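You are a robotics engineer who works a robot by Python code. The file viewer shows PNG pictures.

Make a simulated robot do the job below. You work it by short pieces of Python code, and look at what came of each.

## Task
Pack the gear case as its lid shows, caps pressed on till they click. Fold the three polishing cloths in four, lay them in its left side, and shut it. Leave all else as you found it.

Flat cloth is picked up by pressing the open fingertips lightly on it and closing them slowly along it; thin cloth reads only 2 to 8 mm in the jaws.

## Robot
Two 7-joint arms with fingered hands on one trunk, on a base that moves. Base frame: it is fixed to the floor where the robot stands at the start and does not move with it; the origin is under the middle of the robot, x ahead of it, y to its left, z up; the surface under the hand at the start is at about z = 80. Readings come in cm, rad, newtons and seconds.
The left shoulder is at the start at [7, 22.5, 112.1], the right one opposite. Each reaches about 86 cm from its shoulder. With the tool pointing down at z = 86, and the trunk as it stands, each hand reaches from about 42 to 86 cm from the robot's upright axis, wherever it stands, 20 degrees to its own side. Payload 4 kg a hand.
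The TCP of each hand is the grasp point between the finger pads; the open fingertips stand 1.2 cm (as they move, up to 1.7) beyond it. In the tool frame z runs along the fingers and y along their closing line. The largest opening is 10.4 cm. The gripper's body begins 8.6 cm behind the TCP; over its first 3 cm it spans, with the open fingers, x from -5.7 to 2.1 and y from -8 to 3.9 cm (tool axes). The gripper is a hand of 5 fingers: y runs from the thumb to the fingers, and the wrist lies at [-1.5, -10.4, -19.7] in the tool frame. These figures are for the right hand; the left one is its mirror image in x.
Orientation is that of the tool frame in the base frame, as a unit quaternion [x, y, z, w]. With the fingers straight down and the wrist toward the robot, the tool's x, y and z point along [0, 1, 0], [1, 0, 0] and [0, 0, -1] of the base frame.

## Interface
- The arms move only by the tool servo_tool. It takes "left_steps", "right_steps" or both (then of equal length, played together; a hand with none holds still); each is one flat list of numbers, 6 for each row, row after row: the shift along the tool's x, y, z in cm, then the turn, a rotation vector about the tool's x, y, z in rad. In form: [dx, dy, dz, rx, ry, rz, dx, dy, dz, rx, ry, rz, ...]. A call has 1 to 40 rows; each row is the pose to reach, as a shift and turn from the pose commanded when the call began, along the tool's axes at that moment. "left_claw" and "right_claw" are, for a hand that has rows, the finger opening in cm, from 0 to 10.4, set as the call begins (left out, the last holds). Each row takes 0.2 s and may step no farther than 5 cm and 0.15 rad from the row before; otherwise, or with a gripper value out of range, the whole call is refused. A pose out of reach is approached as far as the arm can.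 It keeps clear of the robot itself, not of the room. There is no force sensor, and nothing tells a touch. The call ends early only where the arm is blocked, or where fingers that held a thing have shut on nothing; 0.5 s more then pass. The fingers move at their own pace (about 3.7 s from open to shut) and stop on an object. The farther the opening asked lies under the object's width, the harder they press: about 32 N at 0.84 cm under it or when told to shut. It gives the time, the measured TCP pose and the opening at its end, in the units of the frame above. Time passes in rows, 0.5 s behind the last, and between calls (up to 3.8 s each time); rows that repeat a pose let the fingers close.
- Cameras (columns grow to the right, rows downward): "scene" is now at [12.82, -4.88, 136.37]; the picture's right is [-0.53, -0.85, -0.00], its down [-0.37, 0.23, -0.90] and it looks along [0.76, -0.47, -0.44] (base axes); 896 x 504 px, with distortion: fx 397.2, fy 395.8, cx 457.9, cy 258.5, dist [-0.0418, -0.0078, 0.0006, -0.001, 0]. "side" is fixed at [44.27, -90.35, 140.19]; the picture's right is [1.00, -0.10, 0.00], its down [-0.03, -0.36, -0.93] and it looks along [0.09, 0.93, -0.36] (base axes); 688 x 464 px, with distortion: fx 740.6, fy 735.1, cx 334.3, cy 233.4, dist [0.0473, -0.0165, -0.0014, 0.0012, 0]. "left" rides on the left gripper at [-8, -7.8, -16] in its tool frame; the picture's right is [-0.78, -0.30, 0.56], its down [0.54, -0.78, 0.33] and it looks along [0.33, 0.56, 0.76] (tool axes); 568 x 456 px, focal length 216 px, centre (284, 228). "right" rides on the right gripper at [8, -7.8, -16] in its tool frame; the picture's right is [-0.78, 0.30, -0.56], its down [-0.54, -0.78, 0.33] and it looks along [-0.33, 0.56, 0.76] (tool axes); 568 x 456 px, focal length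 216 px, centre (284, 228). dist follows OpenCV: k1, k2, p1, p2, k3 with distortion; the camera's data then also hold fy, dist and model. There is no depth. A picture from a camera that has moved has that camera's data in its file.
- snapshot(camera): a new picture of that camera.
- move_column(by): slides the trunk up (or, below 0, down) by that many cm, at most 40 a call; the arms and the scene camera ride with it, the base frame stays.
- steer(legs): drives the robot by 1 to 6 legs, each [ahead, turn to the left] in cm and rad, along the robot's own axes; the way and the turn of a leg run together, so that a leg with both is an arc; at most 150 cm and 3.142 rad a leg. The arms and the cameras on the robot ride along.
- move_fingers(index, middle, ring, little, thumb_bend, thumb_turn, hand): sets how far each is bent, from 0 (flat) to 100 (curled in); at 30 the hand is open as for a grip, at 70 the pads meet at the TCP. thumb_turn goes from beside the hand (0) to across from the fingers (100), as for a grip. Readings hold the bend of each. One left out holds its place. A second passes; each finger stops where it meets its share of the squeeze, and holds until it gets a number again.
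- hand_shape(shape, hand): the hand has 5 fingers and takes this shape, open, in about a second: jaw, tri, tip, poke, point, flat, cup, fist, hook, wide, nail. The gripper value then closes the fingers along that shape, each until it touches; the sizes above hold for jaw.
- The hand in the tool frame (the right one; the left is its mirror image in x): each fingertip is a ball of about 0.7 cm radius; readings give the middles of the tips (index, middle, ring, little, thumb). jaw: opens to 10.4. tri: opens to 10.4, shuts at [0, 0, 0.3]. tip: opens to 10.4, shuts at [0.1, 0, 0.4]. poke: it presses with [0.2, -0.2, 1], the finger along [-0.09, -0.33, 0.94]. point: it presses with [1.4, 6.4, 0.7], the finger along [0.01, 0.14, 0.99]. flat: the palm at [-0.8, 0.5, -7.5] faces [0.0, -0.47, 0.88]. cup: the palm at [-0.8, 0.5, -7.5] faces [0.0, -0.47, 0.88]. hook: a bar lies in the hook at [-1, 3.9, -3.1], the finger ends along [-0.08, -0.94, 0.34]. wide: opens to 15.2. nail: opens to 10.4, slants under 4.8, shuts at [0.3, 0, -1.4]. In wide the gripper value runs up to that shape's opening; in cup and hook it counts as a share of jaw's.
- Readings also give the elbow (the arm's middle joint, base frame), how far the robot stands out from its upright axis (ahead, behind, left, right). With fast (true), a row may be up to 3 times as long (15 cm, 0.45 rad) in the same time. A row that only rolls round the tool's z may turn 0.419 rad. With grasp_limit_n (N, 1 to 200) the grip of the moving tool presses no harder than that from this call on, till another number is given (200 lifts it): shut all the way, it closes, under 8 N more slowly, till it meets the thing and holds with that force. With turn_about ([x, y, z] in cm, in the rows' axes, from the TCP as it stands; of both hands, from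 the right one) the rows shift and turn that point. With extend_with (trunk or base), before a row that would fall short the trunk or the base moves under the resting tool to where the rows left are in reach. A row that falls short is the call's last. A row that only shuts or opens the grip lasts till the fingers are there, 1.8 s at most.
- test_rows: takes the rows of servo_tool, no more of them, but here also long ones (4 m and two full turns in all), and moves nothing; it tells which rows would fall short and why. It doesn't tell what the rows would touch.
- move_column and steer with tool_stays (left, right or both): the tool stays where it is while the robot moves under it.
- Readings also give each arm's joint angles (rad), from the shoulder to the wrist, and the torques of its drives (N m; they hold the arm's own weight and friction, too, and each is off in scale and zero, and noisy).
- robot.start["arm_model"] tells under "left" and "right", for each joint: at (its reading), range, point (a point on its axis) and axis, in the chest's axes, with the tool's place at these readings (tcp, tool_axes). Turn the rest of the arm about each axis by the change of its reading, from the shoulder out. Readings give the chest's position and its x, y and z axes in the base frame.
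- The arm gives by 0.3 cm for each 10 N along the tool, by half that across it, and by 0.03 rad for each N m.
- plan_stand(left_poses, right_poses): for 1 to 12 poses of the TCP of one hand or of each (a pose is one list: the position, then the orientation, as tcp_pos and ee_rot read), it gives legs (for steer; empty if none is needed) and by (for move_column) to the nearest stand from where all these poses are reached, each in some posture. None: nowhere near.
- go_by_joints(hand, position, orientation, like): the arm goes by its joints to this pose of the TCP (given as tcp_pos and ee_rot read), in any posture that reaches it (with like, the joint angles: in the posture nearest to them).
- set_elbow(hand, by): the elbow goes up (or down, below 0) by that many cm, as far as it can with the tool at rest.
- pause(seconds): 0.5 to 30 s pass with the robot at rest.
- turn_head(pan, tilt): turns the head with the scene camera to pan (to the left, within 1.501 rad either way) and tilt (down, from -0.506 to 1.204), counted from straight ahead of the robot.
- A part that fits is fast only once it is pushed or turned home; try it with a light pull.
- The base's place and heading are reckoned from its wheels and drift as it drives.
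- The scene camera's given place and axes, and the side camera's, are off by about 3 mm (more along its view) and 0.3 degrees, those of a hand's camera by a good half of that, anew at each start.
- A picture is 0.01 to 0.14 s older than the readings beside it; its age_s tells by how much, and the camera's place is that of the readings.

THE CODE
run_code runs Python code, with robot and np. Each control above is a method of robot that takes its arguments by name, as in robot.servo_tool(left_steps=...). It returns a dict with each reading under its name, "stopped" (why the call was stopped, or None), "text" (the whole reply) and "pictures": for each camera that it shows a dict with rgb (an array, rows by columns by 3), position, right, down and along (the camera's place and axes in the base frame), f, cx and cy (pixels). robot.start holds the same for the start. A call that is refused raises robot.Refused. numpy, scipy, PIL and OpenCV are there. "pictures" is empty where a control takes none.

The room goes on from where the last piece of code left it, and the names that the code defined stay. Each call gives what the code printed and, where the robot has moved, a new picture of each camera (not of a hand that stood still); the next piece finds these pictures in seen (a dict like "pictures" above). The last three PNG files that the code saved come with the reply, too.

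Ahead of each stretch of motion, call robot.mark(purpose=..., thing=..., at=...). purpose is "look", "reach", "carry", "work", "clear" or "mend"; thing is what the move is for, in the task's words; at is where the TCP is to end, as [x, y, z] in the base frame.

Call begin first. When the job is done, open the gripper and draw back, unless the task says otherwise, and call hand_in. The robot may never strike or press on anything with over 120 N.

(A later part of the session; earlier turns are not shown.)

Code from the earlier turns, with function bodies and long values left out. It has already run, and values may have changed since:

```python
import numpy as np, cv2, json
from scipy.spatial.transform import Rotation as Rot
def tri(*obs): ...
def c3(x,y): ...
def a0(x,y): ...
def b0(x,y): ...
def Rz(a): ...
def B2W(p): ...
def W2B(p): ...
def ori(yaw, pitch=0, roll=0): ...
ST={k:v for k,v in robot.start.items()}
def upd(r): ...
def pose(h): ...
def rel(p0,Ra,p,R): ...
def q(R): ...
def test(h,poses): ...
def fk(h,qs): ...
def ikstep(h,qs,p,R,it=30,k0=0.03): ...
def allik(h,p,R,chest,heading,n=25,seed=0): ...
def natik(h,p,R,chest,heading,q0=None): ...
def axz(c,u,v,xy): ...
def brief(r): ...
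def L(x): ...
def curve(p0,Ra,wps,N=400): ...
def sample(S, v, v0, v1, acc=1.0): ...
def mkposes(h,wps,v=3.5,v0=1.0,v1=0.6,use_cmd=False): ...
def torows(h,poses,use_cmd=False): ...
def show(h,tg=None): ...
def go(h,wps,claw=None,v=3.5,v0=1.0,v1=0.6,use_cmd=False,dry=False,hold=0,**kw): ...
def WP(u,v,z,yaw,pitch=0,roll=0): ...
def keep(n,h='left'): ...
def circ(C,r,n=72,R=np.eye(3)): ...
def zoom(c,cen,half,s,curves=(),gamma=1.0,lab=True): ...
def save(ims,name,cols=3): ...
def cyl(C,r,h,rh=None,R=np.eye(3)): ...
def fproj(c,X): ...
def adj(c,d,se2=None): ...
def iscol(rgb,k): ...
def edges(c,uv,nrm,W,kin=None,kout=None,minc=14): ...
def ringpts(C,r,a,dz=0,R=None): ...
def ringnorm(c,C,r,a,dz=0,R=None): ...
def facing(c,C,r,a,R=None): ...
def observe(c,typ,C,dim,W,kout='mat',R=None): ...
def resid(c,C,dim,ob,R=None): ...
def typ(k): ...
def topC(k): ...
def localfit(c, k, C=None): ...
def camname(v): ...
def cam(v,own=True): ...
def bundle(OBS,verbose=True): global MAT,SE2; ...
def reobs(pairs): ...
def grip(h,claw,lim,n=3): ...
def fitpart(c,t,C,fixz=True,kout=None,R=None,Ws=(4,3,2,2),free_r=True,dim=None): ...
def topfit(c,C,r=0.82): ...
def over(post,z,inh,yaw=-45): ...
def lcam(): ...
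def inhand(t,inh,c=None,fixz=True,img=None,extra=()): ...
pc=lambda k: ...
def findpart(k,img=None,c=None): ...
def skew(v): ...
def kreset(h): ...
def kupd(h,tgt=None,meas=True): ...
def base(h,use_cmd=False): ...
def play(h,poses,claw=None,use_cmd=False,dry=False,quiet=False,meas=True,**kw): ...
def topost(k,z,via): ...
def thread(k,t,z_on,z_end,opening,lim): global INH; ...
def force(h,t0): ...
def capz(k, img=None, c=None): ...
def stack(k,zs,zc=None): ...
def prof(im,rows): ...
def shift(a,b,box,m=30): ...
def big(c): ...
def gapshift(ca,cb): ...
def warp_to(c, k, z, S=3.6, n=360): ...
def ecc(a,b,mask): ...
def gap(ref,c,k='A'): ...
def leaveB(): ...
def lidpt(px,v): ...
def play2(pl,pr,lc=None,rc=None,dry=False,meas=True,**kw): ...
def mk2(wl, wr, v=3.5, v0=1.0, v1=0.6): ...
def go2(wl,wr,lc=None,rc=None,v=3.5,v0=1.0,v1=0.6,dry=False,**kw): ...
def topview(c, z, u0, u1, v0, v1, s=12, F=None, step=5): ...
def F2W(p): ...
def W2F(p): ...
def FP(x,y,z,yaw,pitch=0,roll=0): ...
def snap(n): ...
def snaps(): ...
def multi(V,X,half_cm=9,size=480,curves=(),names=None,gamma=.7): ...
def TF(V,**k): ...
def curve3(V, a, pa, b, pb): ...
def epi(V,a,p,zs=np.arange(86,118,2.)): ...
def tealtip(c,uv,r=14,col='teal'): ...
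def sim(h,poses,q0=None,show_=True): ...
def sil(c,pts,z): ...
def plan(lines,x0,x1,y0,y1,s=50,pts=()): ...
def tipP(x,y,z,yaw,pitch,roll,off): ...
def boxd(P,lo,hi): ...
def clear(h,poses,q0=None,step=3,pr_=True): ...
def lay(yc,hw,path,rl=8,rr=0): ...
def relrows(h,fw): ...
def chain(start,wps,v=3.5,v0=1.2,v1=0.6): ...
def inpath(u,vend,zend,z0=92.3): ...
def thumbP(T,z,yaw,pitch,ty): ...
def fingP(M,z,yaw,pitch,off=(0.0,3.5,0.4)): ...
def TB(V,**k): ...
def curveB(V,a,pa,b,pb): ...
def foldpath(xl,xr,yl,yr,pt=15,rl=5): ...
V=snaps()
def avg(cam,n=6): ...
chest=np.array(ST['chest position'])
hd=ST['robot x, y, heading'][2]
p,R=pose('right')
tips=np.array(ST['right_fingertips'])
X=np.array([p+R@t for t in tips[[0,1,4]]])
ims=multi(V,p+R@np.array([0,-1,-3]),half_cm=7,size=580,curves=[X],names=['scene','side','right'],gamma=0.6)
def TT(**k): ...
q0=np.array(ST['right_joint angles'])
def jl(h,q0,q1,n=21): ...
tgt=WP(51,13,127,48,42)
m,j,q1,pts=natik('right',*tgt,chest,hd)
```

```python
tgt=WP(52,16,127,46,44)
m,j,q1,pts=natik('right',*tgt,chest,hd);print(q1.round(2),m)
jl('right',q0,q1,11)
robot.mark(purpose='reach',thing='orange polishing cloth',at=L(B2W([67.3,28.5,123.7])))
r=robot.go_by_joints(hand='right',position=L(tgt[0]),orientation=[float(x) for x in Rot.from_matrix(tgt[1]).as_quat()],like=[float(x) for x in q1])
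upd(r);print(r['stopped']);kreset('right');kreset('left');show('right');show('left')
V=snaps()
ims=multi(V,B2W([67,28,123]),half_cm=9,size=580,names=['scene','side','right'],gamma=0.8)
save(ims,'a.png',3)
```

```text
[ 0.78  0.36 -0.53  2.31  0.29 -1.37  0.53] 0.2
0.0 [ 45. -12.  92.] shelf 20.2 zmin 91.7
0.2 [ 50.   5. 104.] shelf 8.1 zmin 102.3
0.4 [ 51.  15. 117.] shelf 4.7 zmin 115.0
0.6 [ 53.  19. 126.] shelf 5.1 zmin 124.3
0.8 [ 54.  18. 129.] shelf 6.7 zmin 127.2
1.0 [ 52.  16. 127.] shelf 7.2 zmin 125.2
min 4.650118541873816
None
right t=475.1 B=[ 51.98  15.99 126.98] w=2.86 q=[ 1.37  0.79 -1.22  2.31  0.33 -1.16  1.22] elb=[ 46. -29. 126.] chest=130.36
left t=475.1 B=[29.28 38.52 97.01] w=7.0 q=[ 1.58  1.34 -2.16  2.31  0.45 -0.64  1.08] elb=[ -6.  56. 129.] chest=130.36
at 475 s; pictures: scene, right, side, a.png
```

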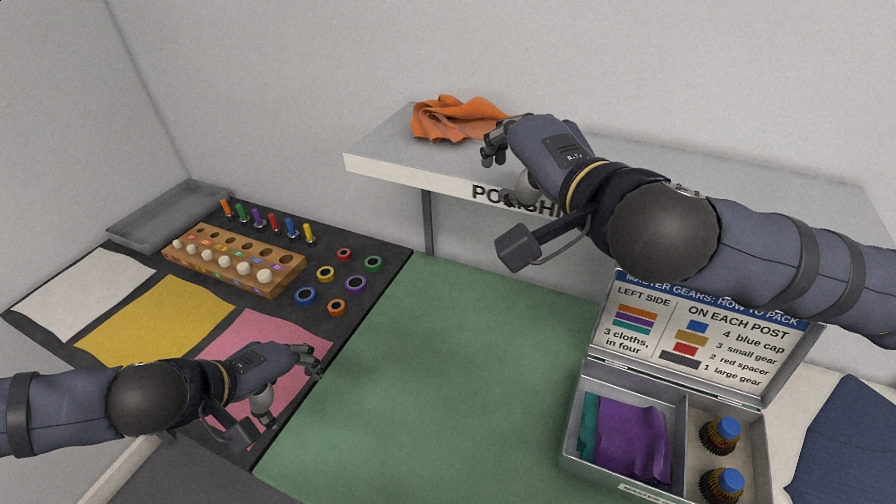

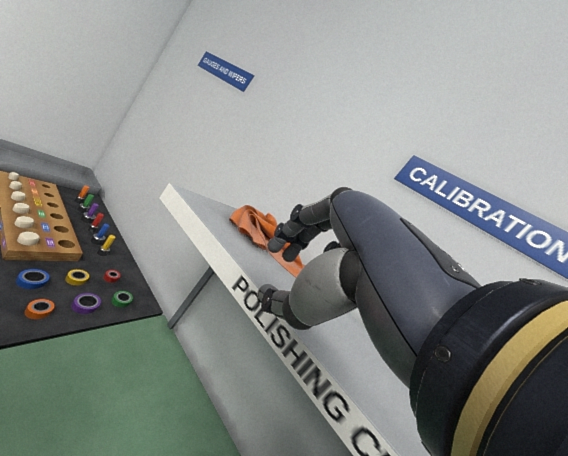

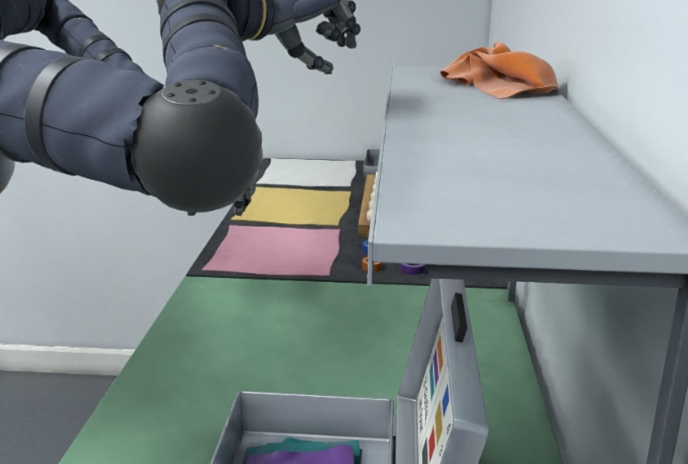

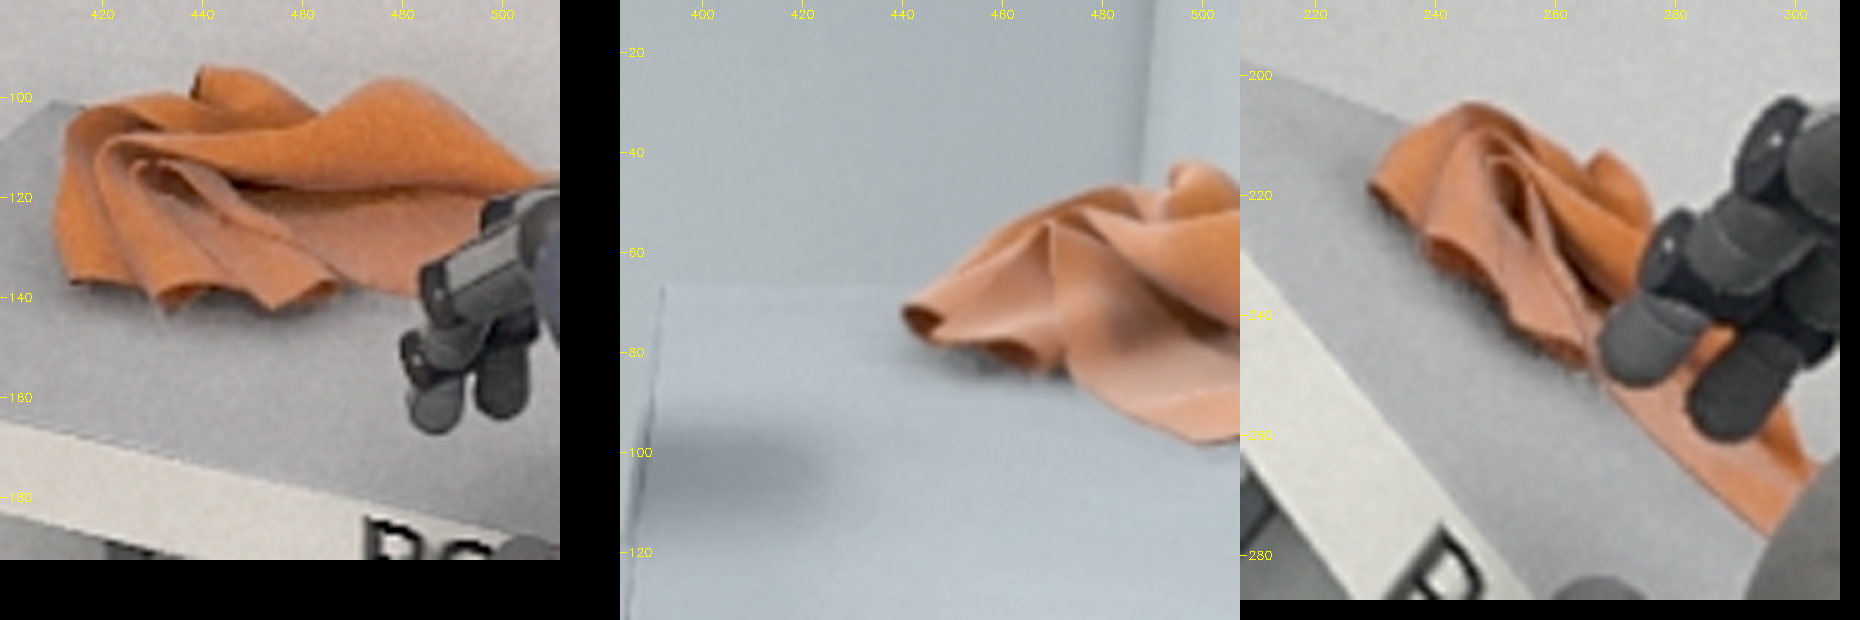

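```python
VA={}
for n in ('scene','side','right'):
    cs=[snap(n) for _ in range(6)];c=dict(cs[0]);c['rgb']=np.mean([x['rgb'] for x in cs],0).round().astype(np.uint8);VA[n]=c
a=zoom(VA['scene'],(450,128),24,12,gamma=0.9);b=zoom(VA['side'],(458,70),24,12,gamma=0.9);c=zoom(VA['right'],(254,232),24,12,gamma=0.9)
save([a,b,c],'a.png',3)
```

```text
at 475 s; pictures: a.png
```

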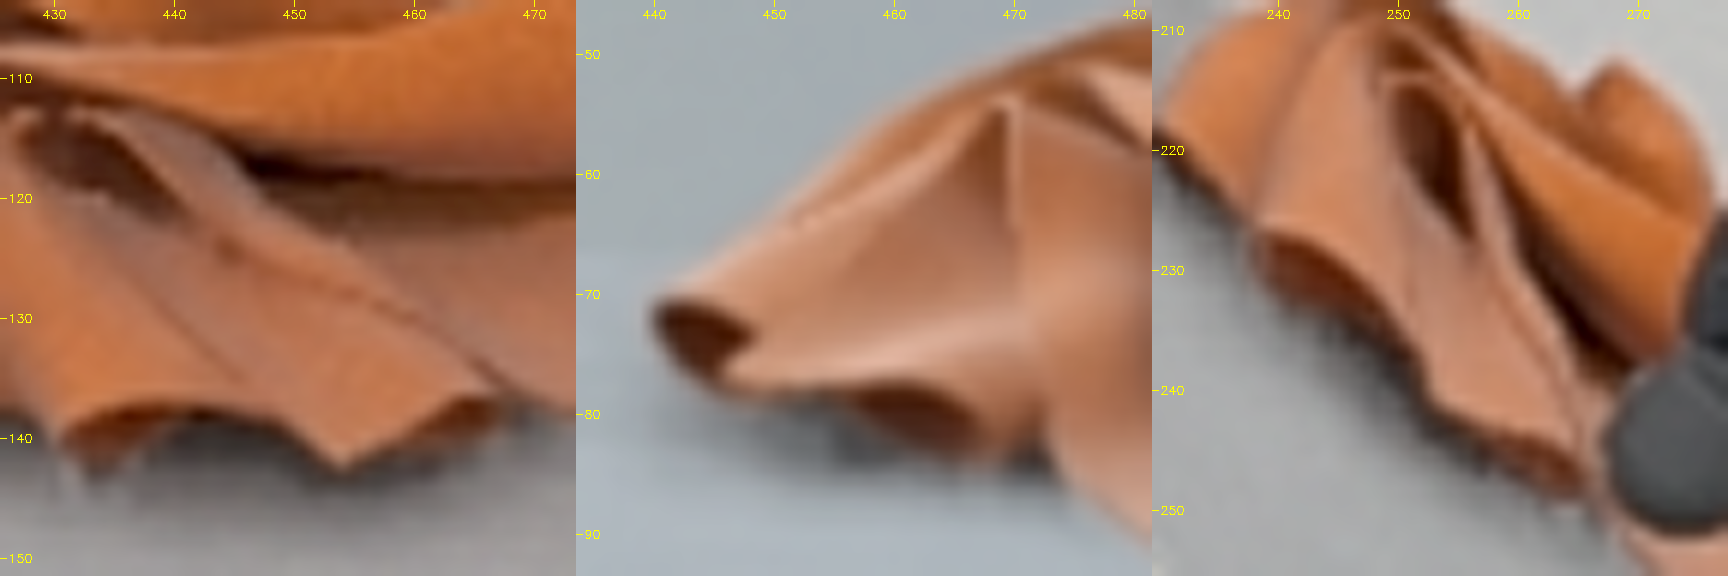

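```python
TB(VA,scene=(454,142.3),side=(445.5,76.8),right=(253,241))
print('left arch');TB(VA,scene=(449,138.5),side=(448,74),right=(251,236))
TB(VA,scene=(441,137),side=(443,71),right=(245,229))
TB(VA,scene=(433,138.5),side=(440,71.5),right=(238.5,227))
TB(VA,scene=(431,140.5),side=(441,75),right=(238,229))
print('right arch');TB(VA,scene=(459,139),side=(455,77.7),right=(259,243))
TB(VA,scene=(464,136.5),side=(463,78),right=(263.5,245))
TB(VA,scene=(467,138),side=(468,81.5),right=(265,249))
print('scene+right only')
for s_,r_ in (((454,142.3),(253,241)),((464,136.5),(263.5,245)),((441,137),(245,229)),((431,140),(238,228)),((430,113),(251,214)),((443,123),(257,229))): TB(VA,scene=s_,right=r_)
```

```text
B [ 66.99  28.36 122.11] [0.06, 0.09, 0.08]
left arch
B [ 67.39  29.48 122.36] [0.12, 0.07, 0.14]
B [ 66.71  30.76 122.66] [0.28, 0.05, 0.31]
B [ 66.34  31.98 122.3 ] [0.23, 0.09, 0.28]
B [ 66.58  32.26 121.78] [0.06, 0.03, 0.08]
right arch
B [ 68.35  27.97 122.13] [0.02, 0.02, 0.01]
B [ 69.45  27.55 122.15] [0.02, 0.04, 0.02]
B [ 70.15  27.21 121.64] [0.07, 0.11, 0.11]
scene+right only
B [ 66.8   28.27 122.14] [0.06, 0.06]
B [ 69.45  27.55 122.13] [0.0, 0.0]
B [ 65.45  30.06 123.21] [0.23, 0.23]
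B [ 66.4   32.2  121.97] [0.08, 0.08]
B [ 69.85  34.01 124.81] [0.22, 0.22]
B [ 71.85  32.33 122.71] [0.09, 0.09]
at 475 s; pictures: none, as the robot has not moved
```

```python
pre=thumbP((64.3,30.4),122.0,16,50,-2.17)
mid=thumbP((58,26),124.3,26,48,-2.17)
ps=mkposes('right',[mid,pre],v=3.0,v0=1.2,v1=0.5)
clear('right',ps,step=2)
play('right',ps,dry=True)
print(W2B(pre[0]))
```

```text
0 [ 55.3  -4.5 127. ] [ 1.37  0.72 -1.23  2.27  0.28 -1.22  1.24] e 0.0 elbB [ 47. -27. 126.] shelf 6.9 lid 20.7
2 [ 59.5  -1.3 126.7] [ 1.38  0.51 -1.28  2.09  0.13 -1.36  1.28] e 0.0 elbB [ 48. -20. 125.] shelf 5.6 lid 19.4
4 [ 64.2   1.1 126.2] [ 1.38  0.33 -1.32  1.86  0.   -1.44  1.32] e 0.0 elbB [ 47. -14. 125.] shelf 5.6 lid 19.3
6 [ 68.7   2.3 125.2] [ 1.38  0.21 -1.34  1.63 -0.08 -1.43  1.36] e 0.0 elbB [ 47. -10. 124.] shelf 6.0 lid 19.6
8 [ 71.5   2.7 124.1] [ 1.37  0.13 -1.35  1.47 -0.14 -1.4   1.39] e 0.0 elbB [ 46.  -8. 124.] shelf 4.9 lid 19.9
9 [ 72.2   2.7 123.9] [ 1.36  0.12 -1.35  1.43 -0.15 -1.39  1.4 ] e 0.0 elbB [ 46.  -7. 124.] shelf 4.6 lid 20.0
right min clearance [ 4.6 19.2]
10 rows every row is in reach
[ 65.41344601  30.68806652 123.86800848]
at 475 s; pictures: scene, side
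```

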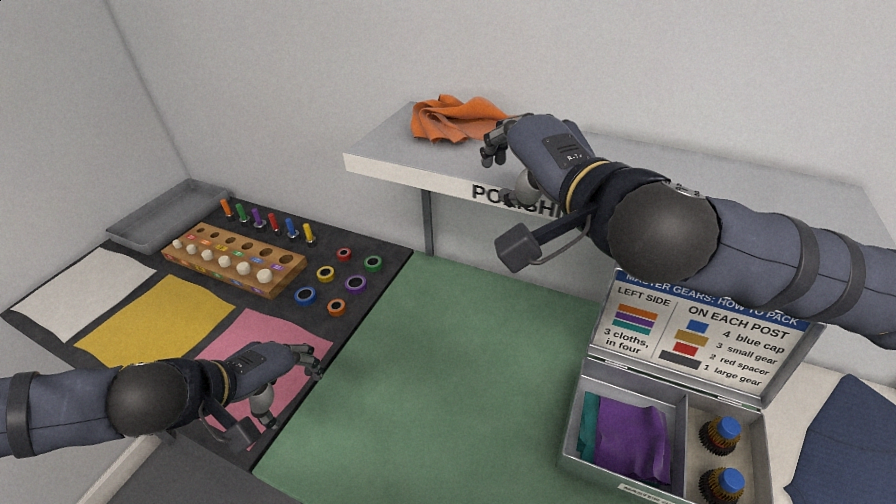

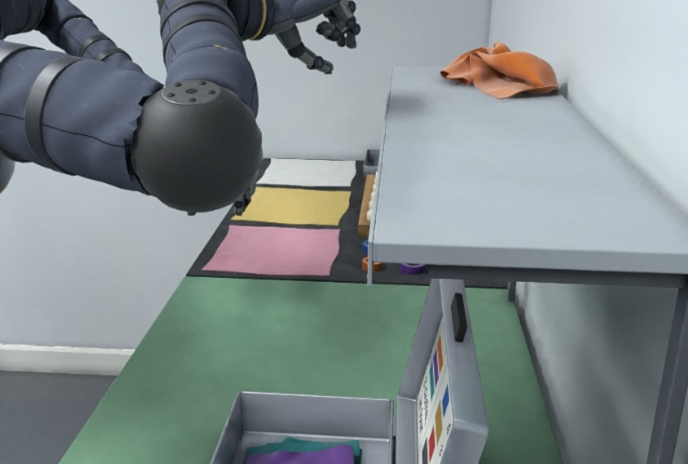

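```python
r=play('right',ps)
T0=np.array(ST['right_joint torques'])
def AV(names=('scene','side','right'),n=4):
    o={}
    for nm in names:
        cs=[snap(nm) for _ in range(n)];c=dict(cs[0]);c['rgb']=np.mean([x['rgb'] for x in cs],0).round().astype(np.uint8);o[nm]=c
    return o
V=AV()
p,R=pose('right');tips=np.array(ST['right_fingertips']);X=np.array([p+R@t for t in tips[[0,1,4]]]);print([W2B(x).round(2) for x in X])
E=np.array([B2W(a) for a in([70.15,27.21,121.64],[69.45,27.55,122.15],[68.35,27.97,122.13],[66.99,28.36,122.11],[67.39,29.48,122.36],[66.71,30.76,122.66],[66.34,31.98,122.3],[66.58,32.26,121.78])])
ims=multi(V,B2W([66,30,123]),half_cm=5.5,size=580,curves=[X,E],names=['scene','side','right'],gamma=0.8)
save(ims,'a.png',3)
```

```text
right t=477.7 B=[ 65.32  30.79 123.85] w=2.86 q=[ 1.38  0.12 -1.37  1.43 -0.13 -1.39  1.41] elb=[ 46.  -8. 124.] chest=130.35 err=[-0.09  0.11 -0.02] rerr=[-0.005  0.002  0.008]
[array([ 66.65,  32.08, 125.2 ]), array([ 67.17,  30.45, 125.25]), array([ 64.22,  30.49, 121.97])]
at 478 s; pictures: scene, right, side, a.png
```

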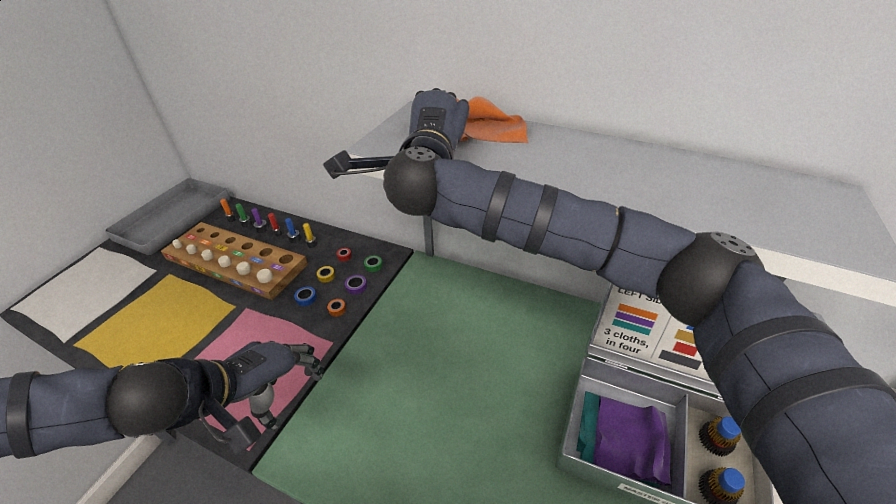

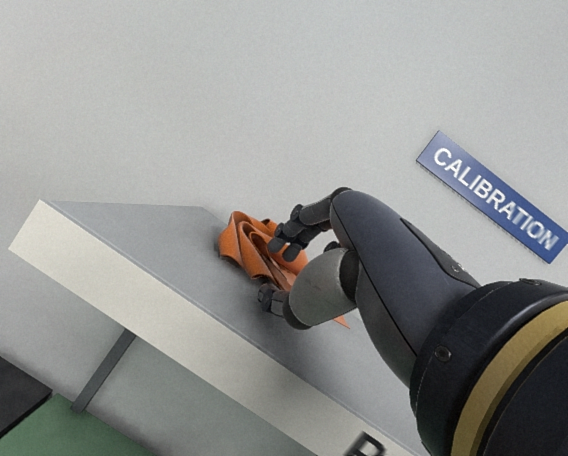

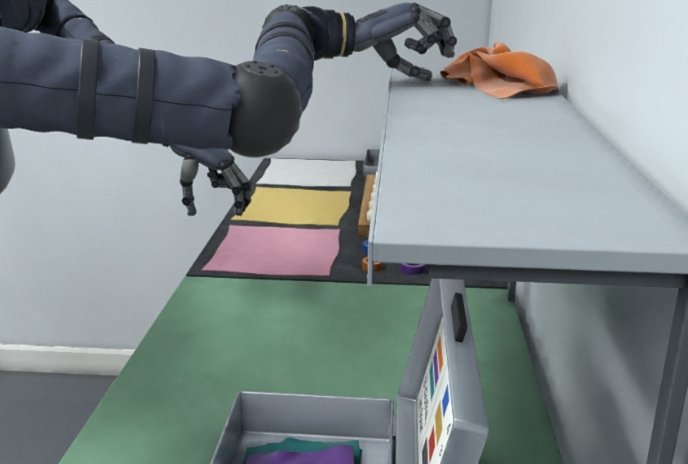

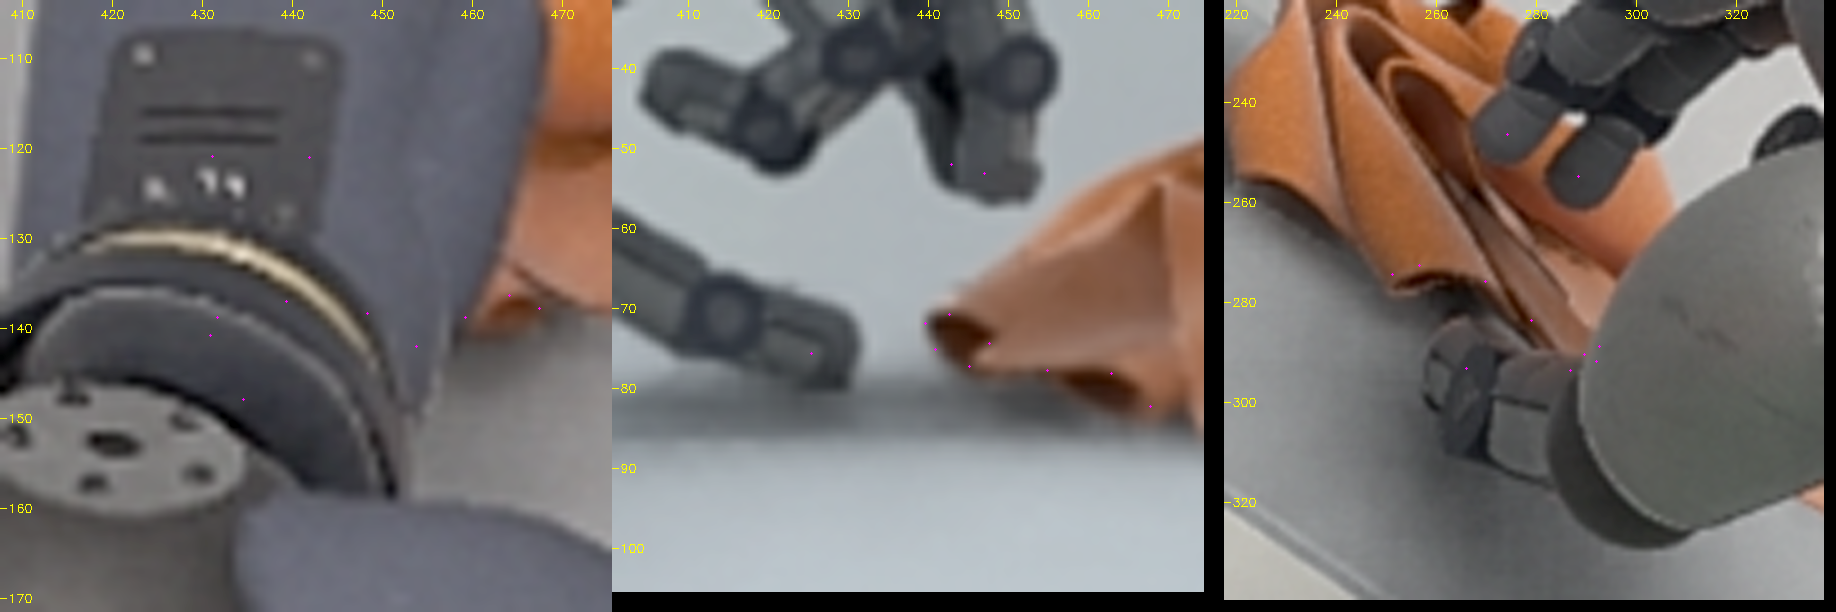

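```python
wp=[thumbP((65.7,30.75),121.78,16,54,-2.17),thumbP((67.3,30.75),121.78,16,57,-2.17),thumbP((68.7,30.4),121.82,16,57,-2.17)]
r=go('right',wp,v=1.1,v0=0.7,v1=0.4)
force('right',T0)
V=AV()
p,R=pose('right');tips=np.array(ST['right_fingertips']);X=np.array([p+R@t for t in tips[[0,1,4]]]);print([W2B(x).round(2) for x in X])
ims=multi(V,B2W([68,30,123]),half_cm=5.5,size=580,curves=[X,E],names=['scene','side','right'],gamma=0.8)
save(ims,'a.png',3)
```

```text
right t=479.3 B=[ 69.6   30.66 123.77] w=2.69 q=[ 1.37  0.13 -1.42  1.3  -0.27 -1.26  1.52] elb=[ 46.  -8. 124.] chest=130.41 err=[ 0.02  0.04 -0.04] rerr=[ 0.001  0.003 -0.   ]
force on hand [0.3 1.5 0.3] dtau [-0.21  0.72 -0.01 -0.21  0.19 -0.23 -0.03]
[array([ 70.77,  31.88, 125.31]), array([ 71.28,  30.24, 125.36]), array([ 68.8 ,  30.46, 121.83])]
at 480 s; pictures: scene, right, side, a.png
```

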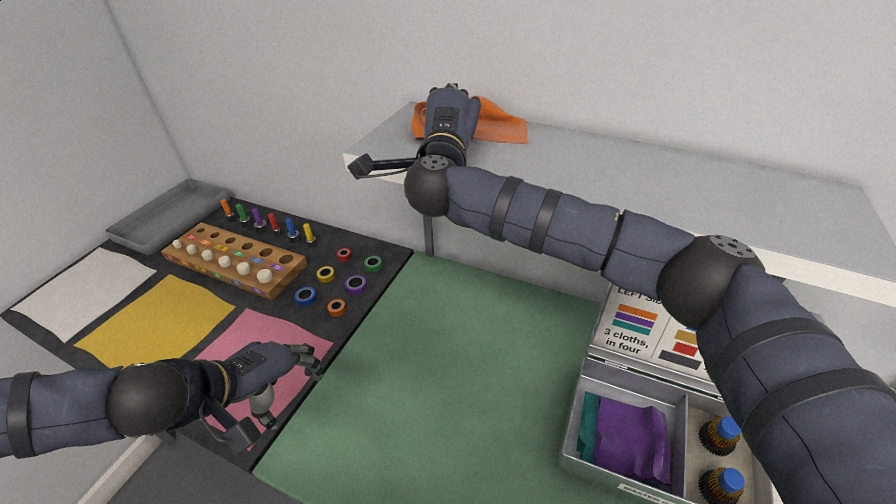

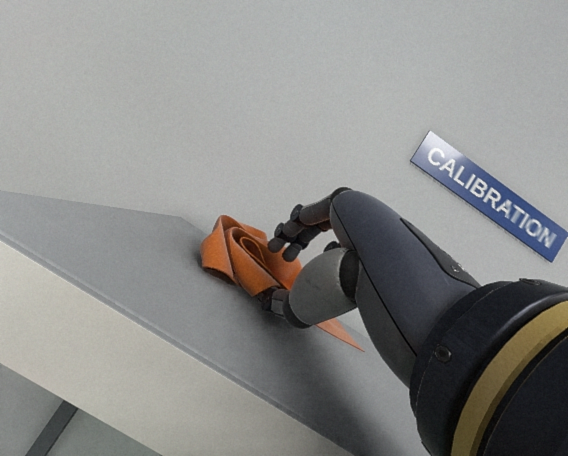

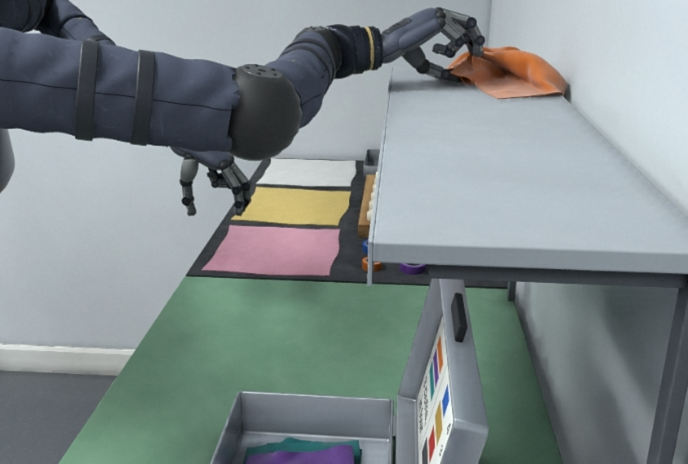

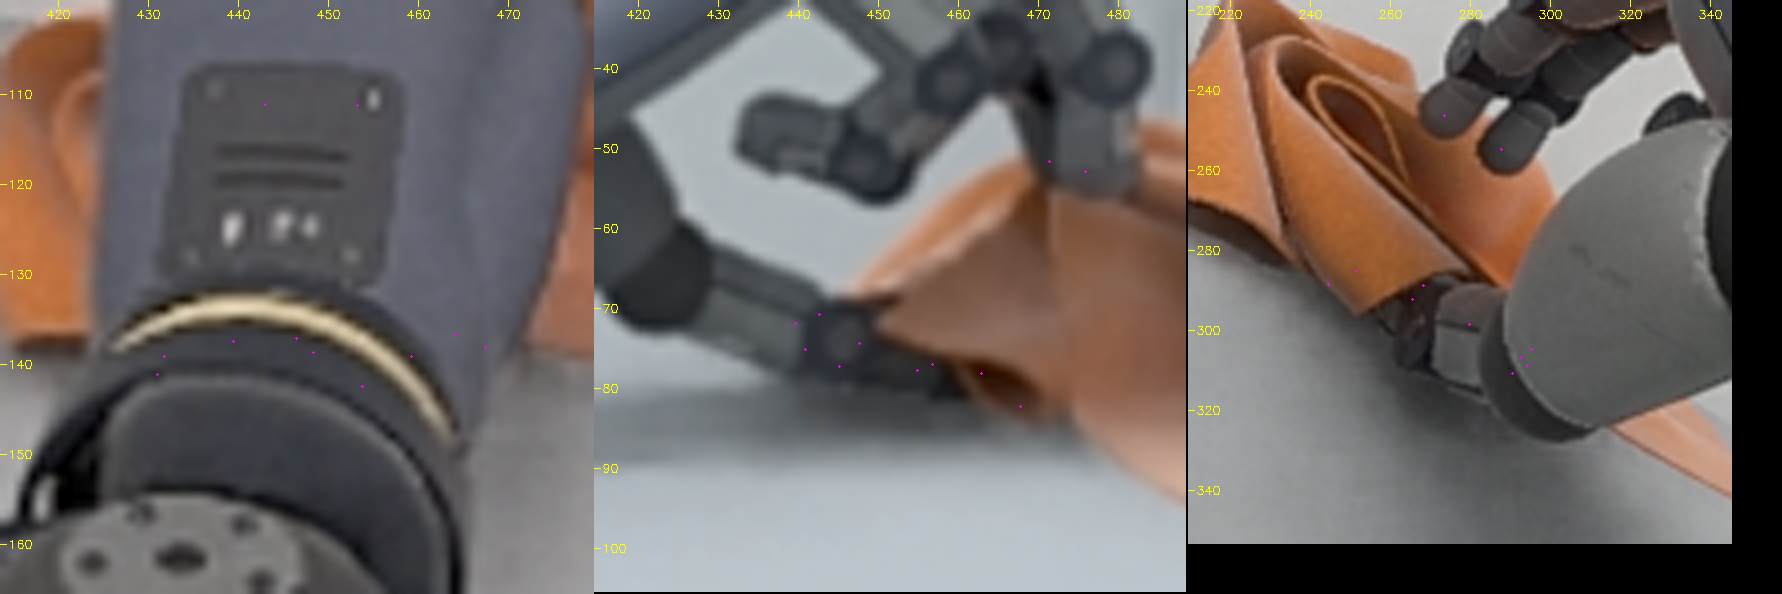

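```python
r=go('right',[thumbP((69.9,30.5),121.95,16,57,-2.14)],v=0.6,v0=0.5,v1=0.3)
V=AV(('side','right'))
p,R=pose('right');tips=np.array(ST['right_fingertips']);X=np.array([p+R@t for t in tips[[0,1,4]]]);print([W2B(x).round(2) for x in X])
ims=multi(V,B2W([69,30,123]),half_cm=5,size=700,curves=[X],names=['side','right'],gamma=0.8)
save(ims,'a.png',2)
```

```text
right t=481.4 B=[ 70.76  30.76 123.89] w=2.72 q=[ 1.38  0.12 -1.41  1.26 -0.27 -1.22  1.52] elb=[ 46.  -8. 124.] chest=130.41 err=[-0.01  0.04 -0.03] rerr=[0.    0.004 0.001]
[array([ 71.94,  31.98, 125.43]), array([ 72.44,  30.34, 125.48]), array([ 69.92,  30.52, 121.85])]
at 481 s; pictures: scene, right, side, a.png
```

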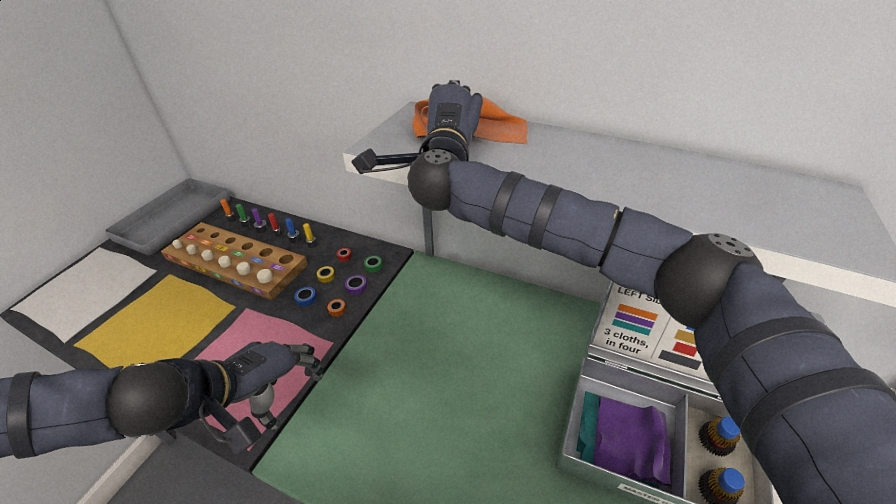

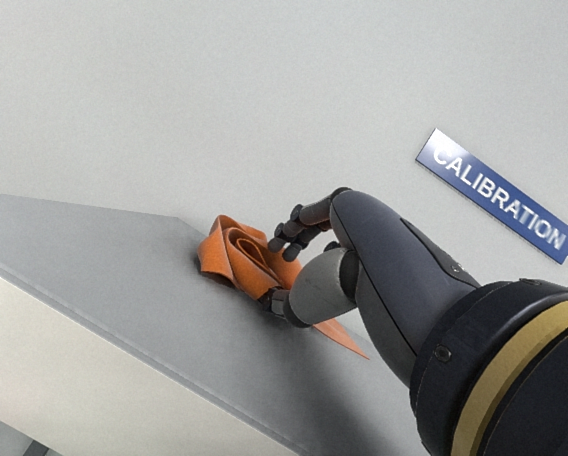

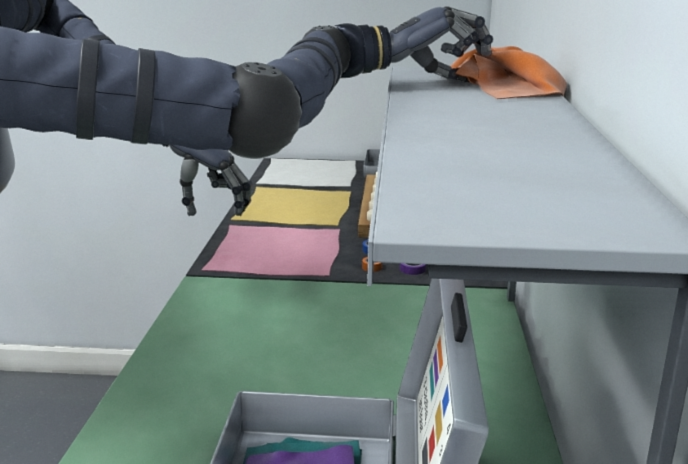

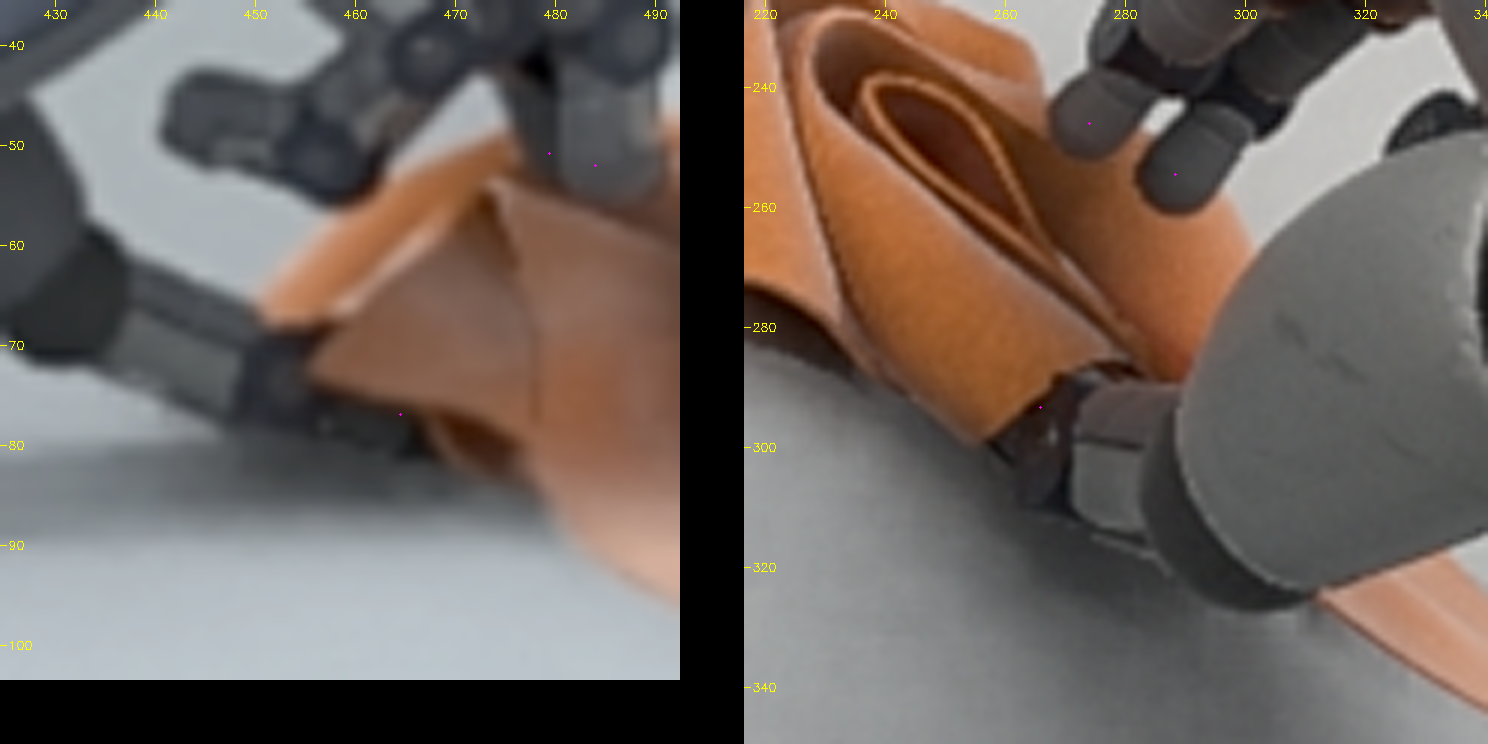

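```python
p0,R0_=base('right')
d=B2W([-0.5,-0.15,0.1])-B2W([0,0,0])
ps=[(p0+d*t,R0_) for t in (0.15,0.35,0.55,0.75,0.9,1,1,1)]
r=play('right',ps,0,grasp_limit_n=20)
V=AV(('side','right'))
p,R=pose('right');tips=np.array(ST['right_fingertips']);X=np.array([p+R@t for t in tips[[0,1,4]]]);print(tips,[W2B(x).round(2) for x in X])
ims=multi(V,B2W([69,30,124]),half_cm=5,size=700,curves=[X],names=['side','right'],gamma=0.8)
save(ims,'a.png',2)
```

```text
right t=484.6 B=[ 70.3   30.59 124.  ] w=0.0 q=[ 1.37  0.13 -1.41  1.28 -0.27 -1.24  1.52] elb=[ 46.  -8. 124.] chest=130.41 err=[ 0.03  0.01 -0.01] rerr=[ 0.002  0.003 -0.002]
[[ 1.    0.12  0.4 ]
 [-0.85  0.35  0.45]
 [-2.5  -0.52 -6.55]
 [-3.78 -0.68 -7.21]
 [-0.08 -0.97  0.41]] [array([ 70.41,  31.66, 123.88]), array([ 71.08,  29.93, 124.04]), array([ 70.14,  30.46, 122.96])]
at 485 s; pictures: scene, right, side, a.png
```

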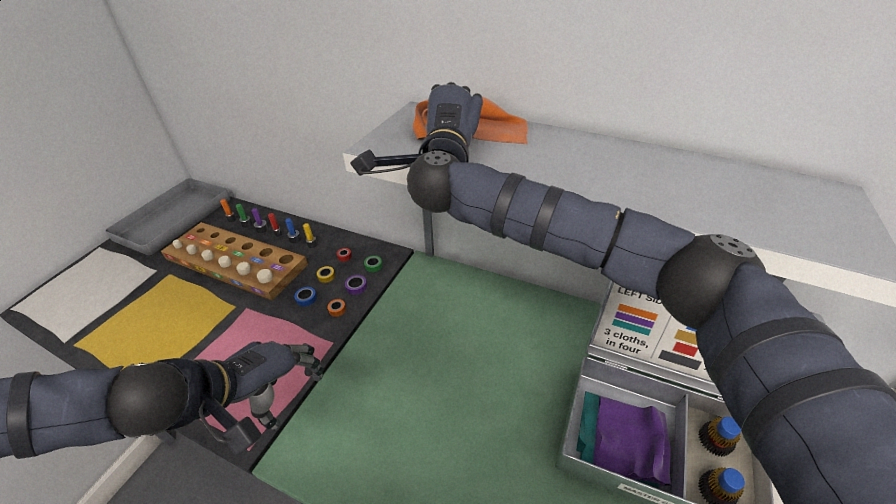

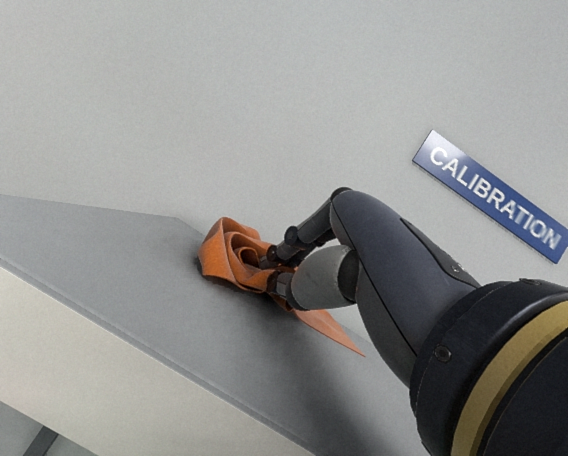

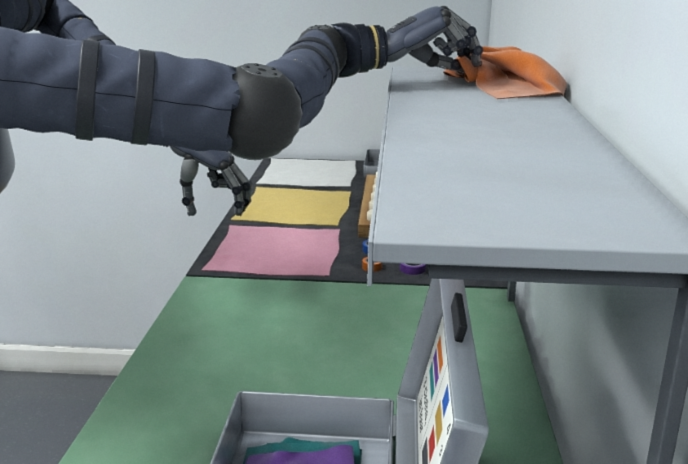

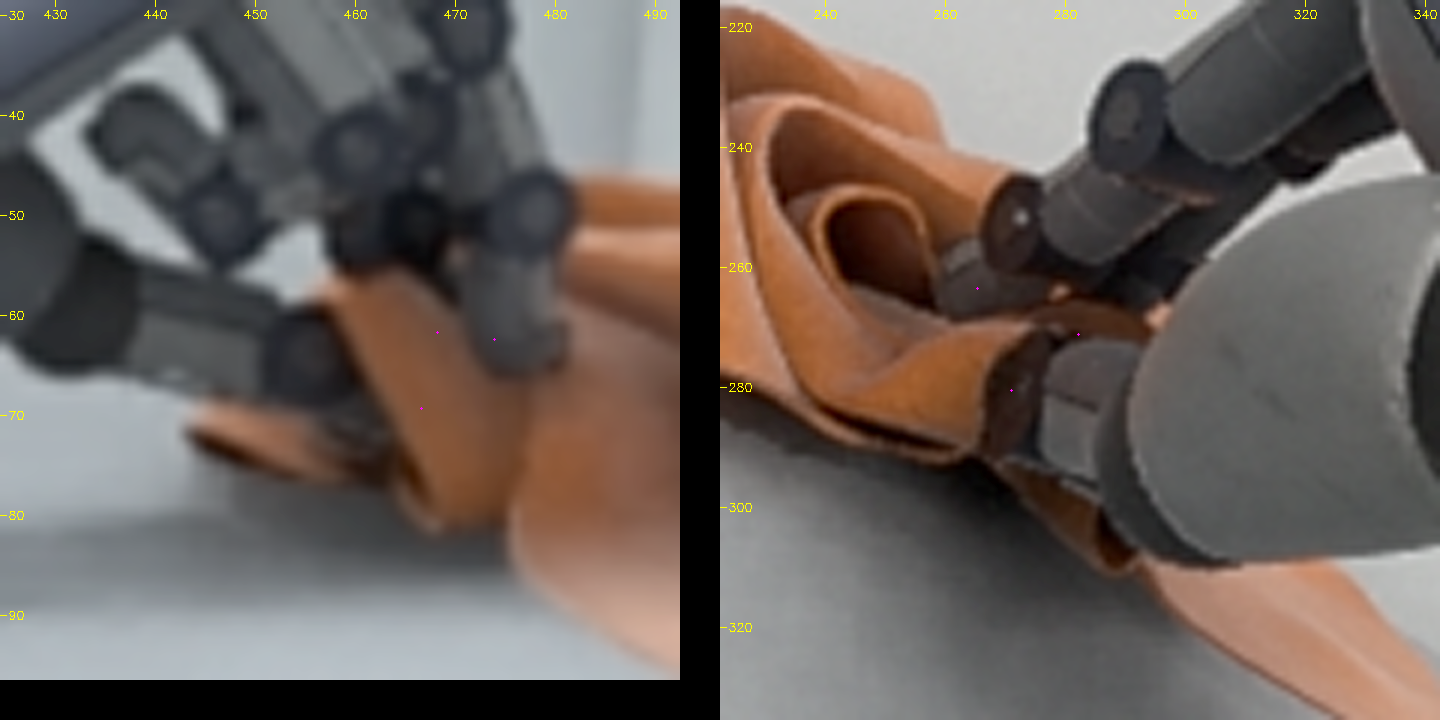

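```python
wr=[WP(68.5,29.7,127.5,17,54),WP(59,24.5,131,28,42),WP(48,18,129,52,24),FP(42,-3.5,124.5,58,8,3),FP(41,-4.5,122,95,0,0)]
pr=mkposes('right',wr,v=2.6,v0=0.8,v1=0.6)
q=clear('right',pr,step=3)
wl=[FP(38.5,21,100,-28,0,-42),FP(43,17,103,-20,0,-80)]
pl=mkposes('left',wl,v=3.0,v0=1.0,v1=0.6)
pl=[base('left')]*(len(pr)-len(pl))+pl
clear('left',pl[-14:],step=4)
play2(pl,pr,dry=True)
```

```text
0 [ 76.1   0.7 125.3] [ 1.39  0.14 -1.39  1.32 -0.24 -1.25  1.48] e 0.0 elbB [ 46.  -8. 125.] shelf 2.6 lid 20.3
3 [ 70.9   0.2 129.5] [ 1.44  0.25 -1.28  1.59  0.   -1.35  1.29] e 0.0 elbB [ 47. -11. 127.] shelf 6.6 lid 20.9
6 [ 63.2  -0.6 131. ] [ 1.47  0.37 -1.19  1.87  0.28 -1.46  1.17] e 0.0 elbB [ 48. -15. 128.] shelf 6.6 lid 21.3
9 [ 56.7  -1.4 130.3] [ 1.48  0.49 -1.11  2.06  0.59 -1.45  1.06] e 0.0 elbB [ 48. -20. 129.] shelf 6.9 lid 21.8
12 [ 51.   -2.2 129. ] [ 1.49  0.6  -1.04  2.16  0.91 -1.39  0.94] e 0.0 elbB [ 48. -23. 129.] shelf 7.5 lid 22.4
15 [ 46.   -2.8 127. ] [ 1.49  0.68 -1.01  2.21  1.18 -1.32  0.76] e 0.0 elbB [ 47. -26. 129.] shelf 8.0 lid 22.7
18 [ 42.4  -3.3 125. ] [ 1.47  0.72 -1.01  2.2   1.43 -1.28  0.53] e 0.0 elbB [ 47. -27. 129.] shelf 8.0 lid 22.6
21 [ 41.6  -3.9 123.6] [ 1.44  0.72 -1.01  2.13  1.62 -1.28  0.22] e 0.0 elbB [ 47. -27. 128.] shelf 7.7 lid 22.2
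24 [ 41.1  -4.3 122.6] [ 1.43  0.69 -1.02  2.04  1.76 -1.34 -0.08] e 0.0 elbB [ 47. -26. 128.] shelf 7.3 lid 21.7
27 [ 41.   -4.5 122.1] [ 1.44  0.64 -1.04  1.97  1.85 -1.41 -0.29] e 0.0 elbB [ 47. -25. 128.] shelf 7.0 lid 21.5
28 [ 41.   -4.5 122. ] [ 1.44  0.64 -1.04  1.96  1.86 -1.42 -0.32] e 0.0 elbB [ 47. -24. 128.] shelf 7.0 lid 21.5
right min clearance [ 2.6 20.3]
0 [39.6 22.8 98.3] [ 1.7   1.43 -2.25  2.23  1.12 -0.38  0.61] e 0.0 elbB [ -9.  56. 130.] shelf 28.3 lid 50.6
4 [38.6 21.1 99.9] [ 1.47  1.42 -2.03  2.06  2.31 -0.43 -0.35] e 0.0 elbB [ -8.  56. 129.] shelf 28.2 lid 50.7
8 [ 39.7  19.2 101.5] [ 1.02  1.36 -1.64  1.89  2.86 -0.59 -0.71] e 0.7 elbB [ -7.  56. 126.] shelf 27.4 lid 49.8
12 [ 42.7  17.2 102.9] [ 0.42  1.17 -0.94  1.74  2.86 -0.74 -0.52] e 0.0 elbB [ -7.  54. 118.] shelf 25.2 lid 47.7
13 [ 43.  17. 103.] [ 0.37  1.15 -0.88  1.73  2.84 -0.75 -0.49] e 0.0 elbB [ -7.  53. 117.] shelf 24.9 lid 47.5
left min clearance [24.9 47.5]
29 rows ['every row is in reach']
at 485 s; pictures: scene, side
```

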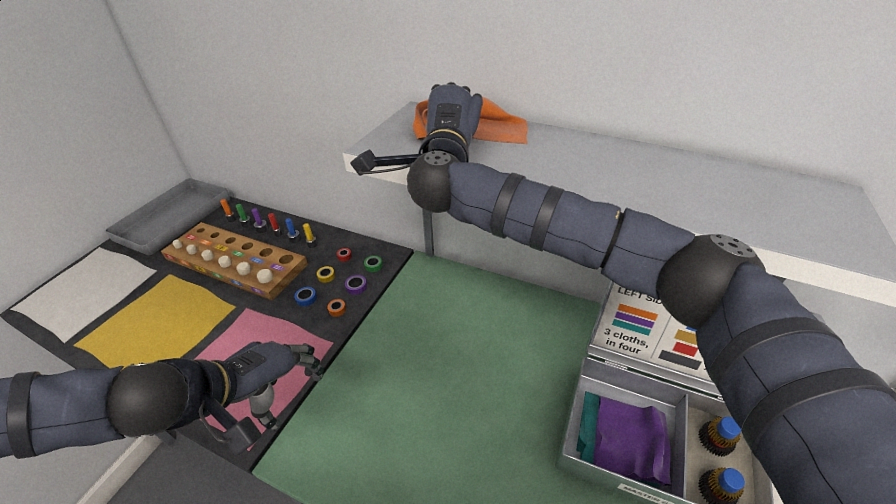

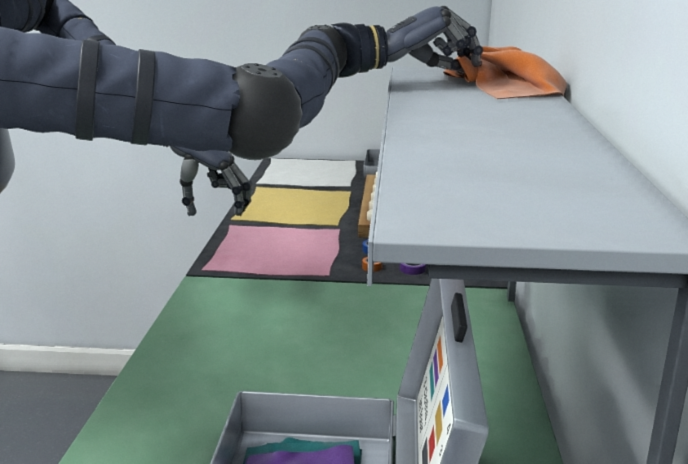

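```python
robot.mark(purpose='carry',thing='orange polishing cloth',at=L(wr[-1][0]))
r=play2(pl,pr,lc=3.5)
V=snaps()
ims=multi(V,F2W([41,-4.5,106]),half_cm=20,size=620,names=['scene','side','left'],gamma=0.8)
save(ims,'a.png',3)
```

```text
left t=490.9 B=[ 32.87  32.51 102.96] w=3.43 q=[ 0.4   1.15 -0.91  1.72  2.86 -0.76 -0.52] elb=[ -7.  53. 117.] chest=130.4 err=[-0.07  0.06 -0.04] rerr=[ 0.001 -0.004 -0.004]
right t=490.9 B=[ 39.54  11.85 121.96] w=0.0 q=[ 1.38  0.6  -0.97  1.96  1.82 -1.48 -0.3 ] elb=[ 47. -24. 126.] chest=130.4 err=[ 0.04 -0.02 -0.04] rerr=[-0.004 -0.001 -0.   ]
at 491 s; pictures: scene, right, left, side
```

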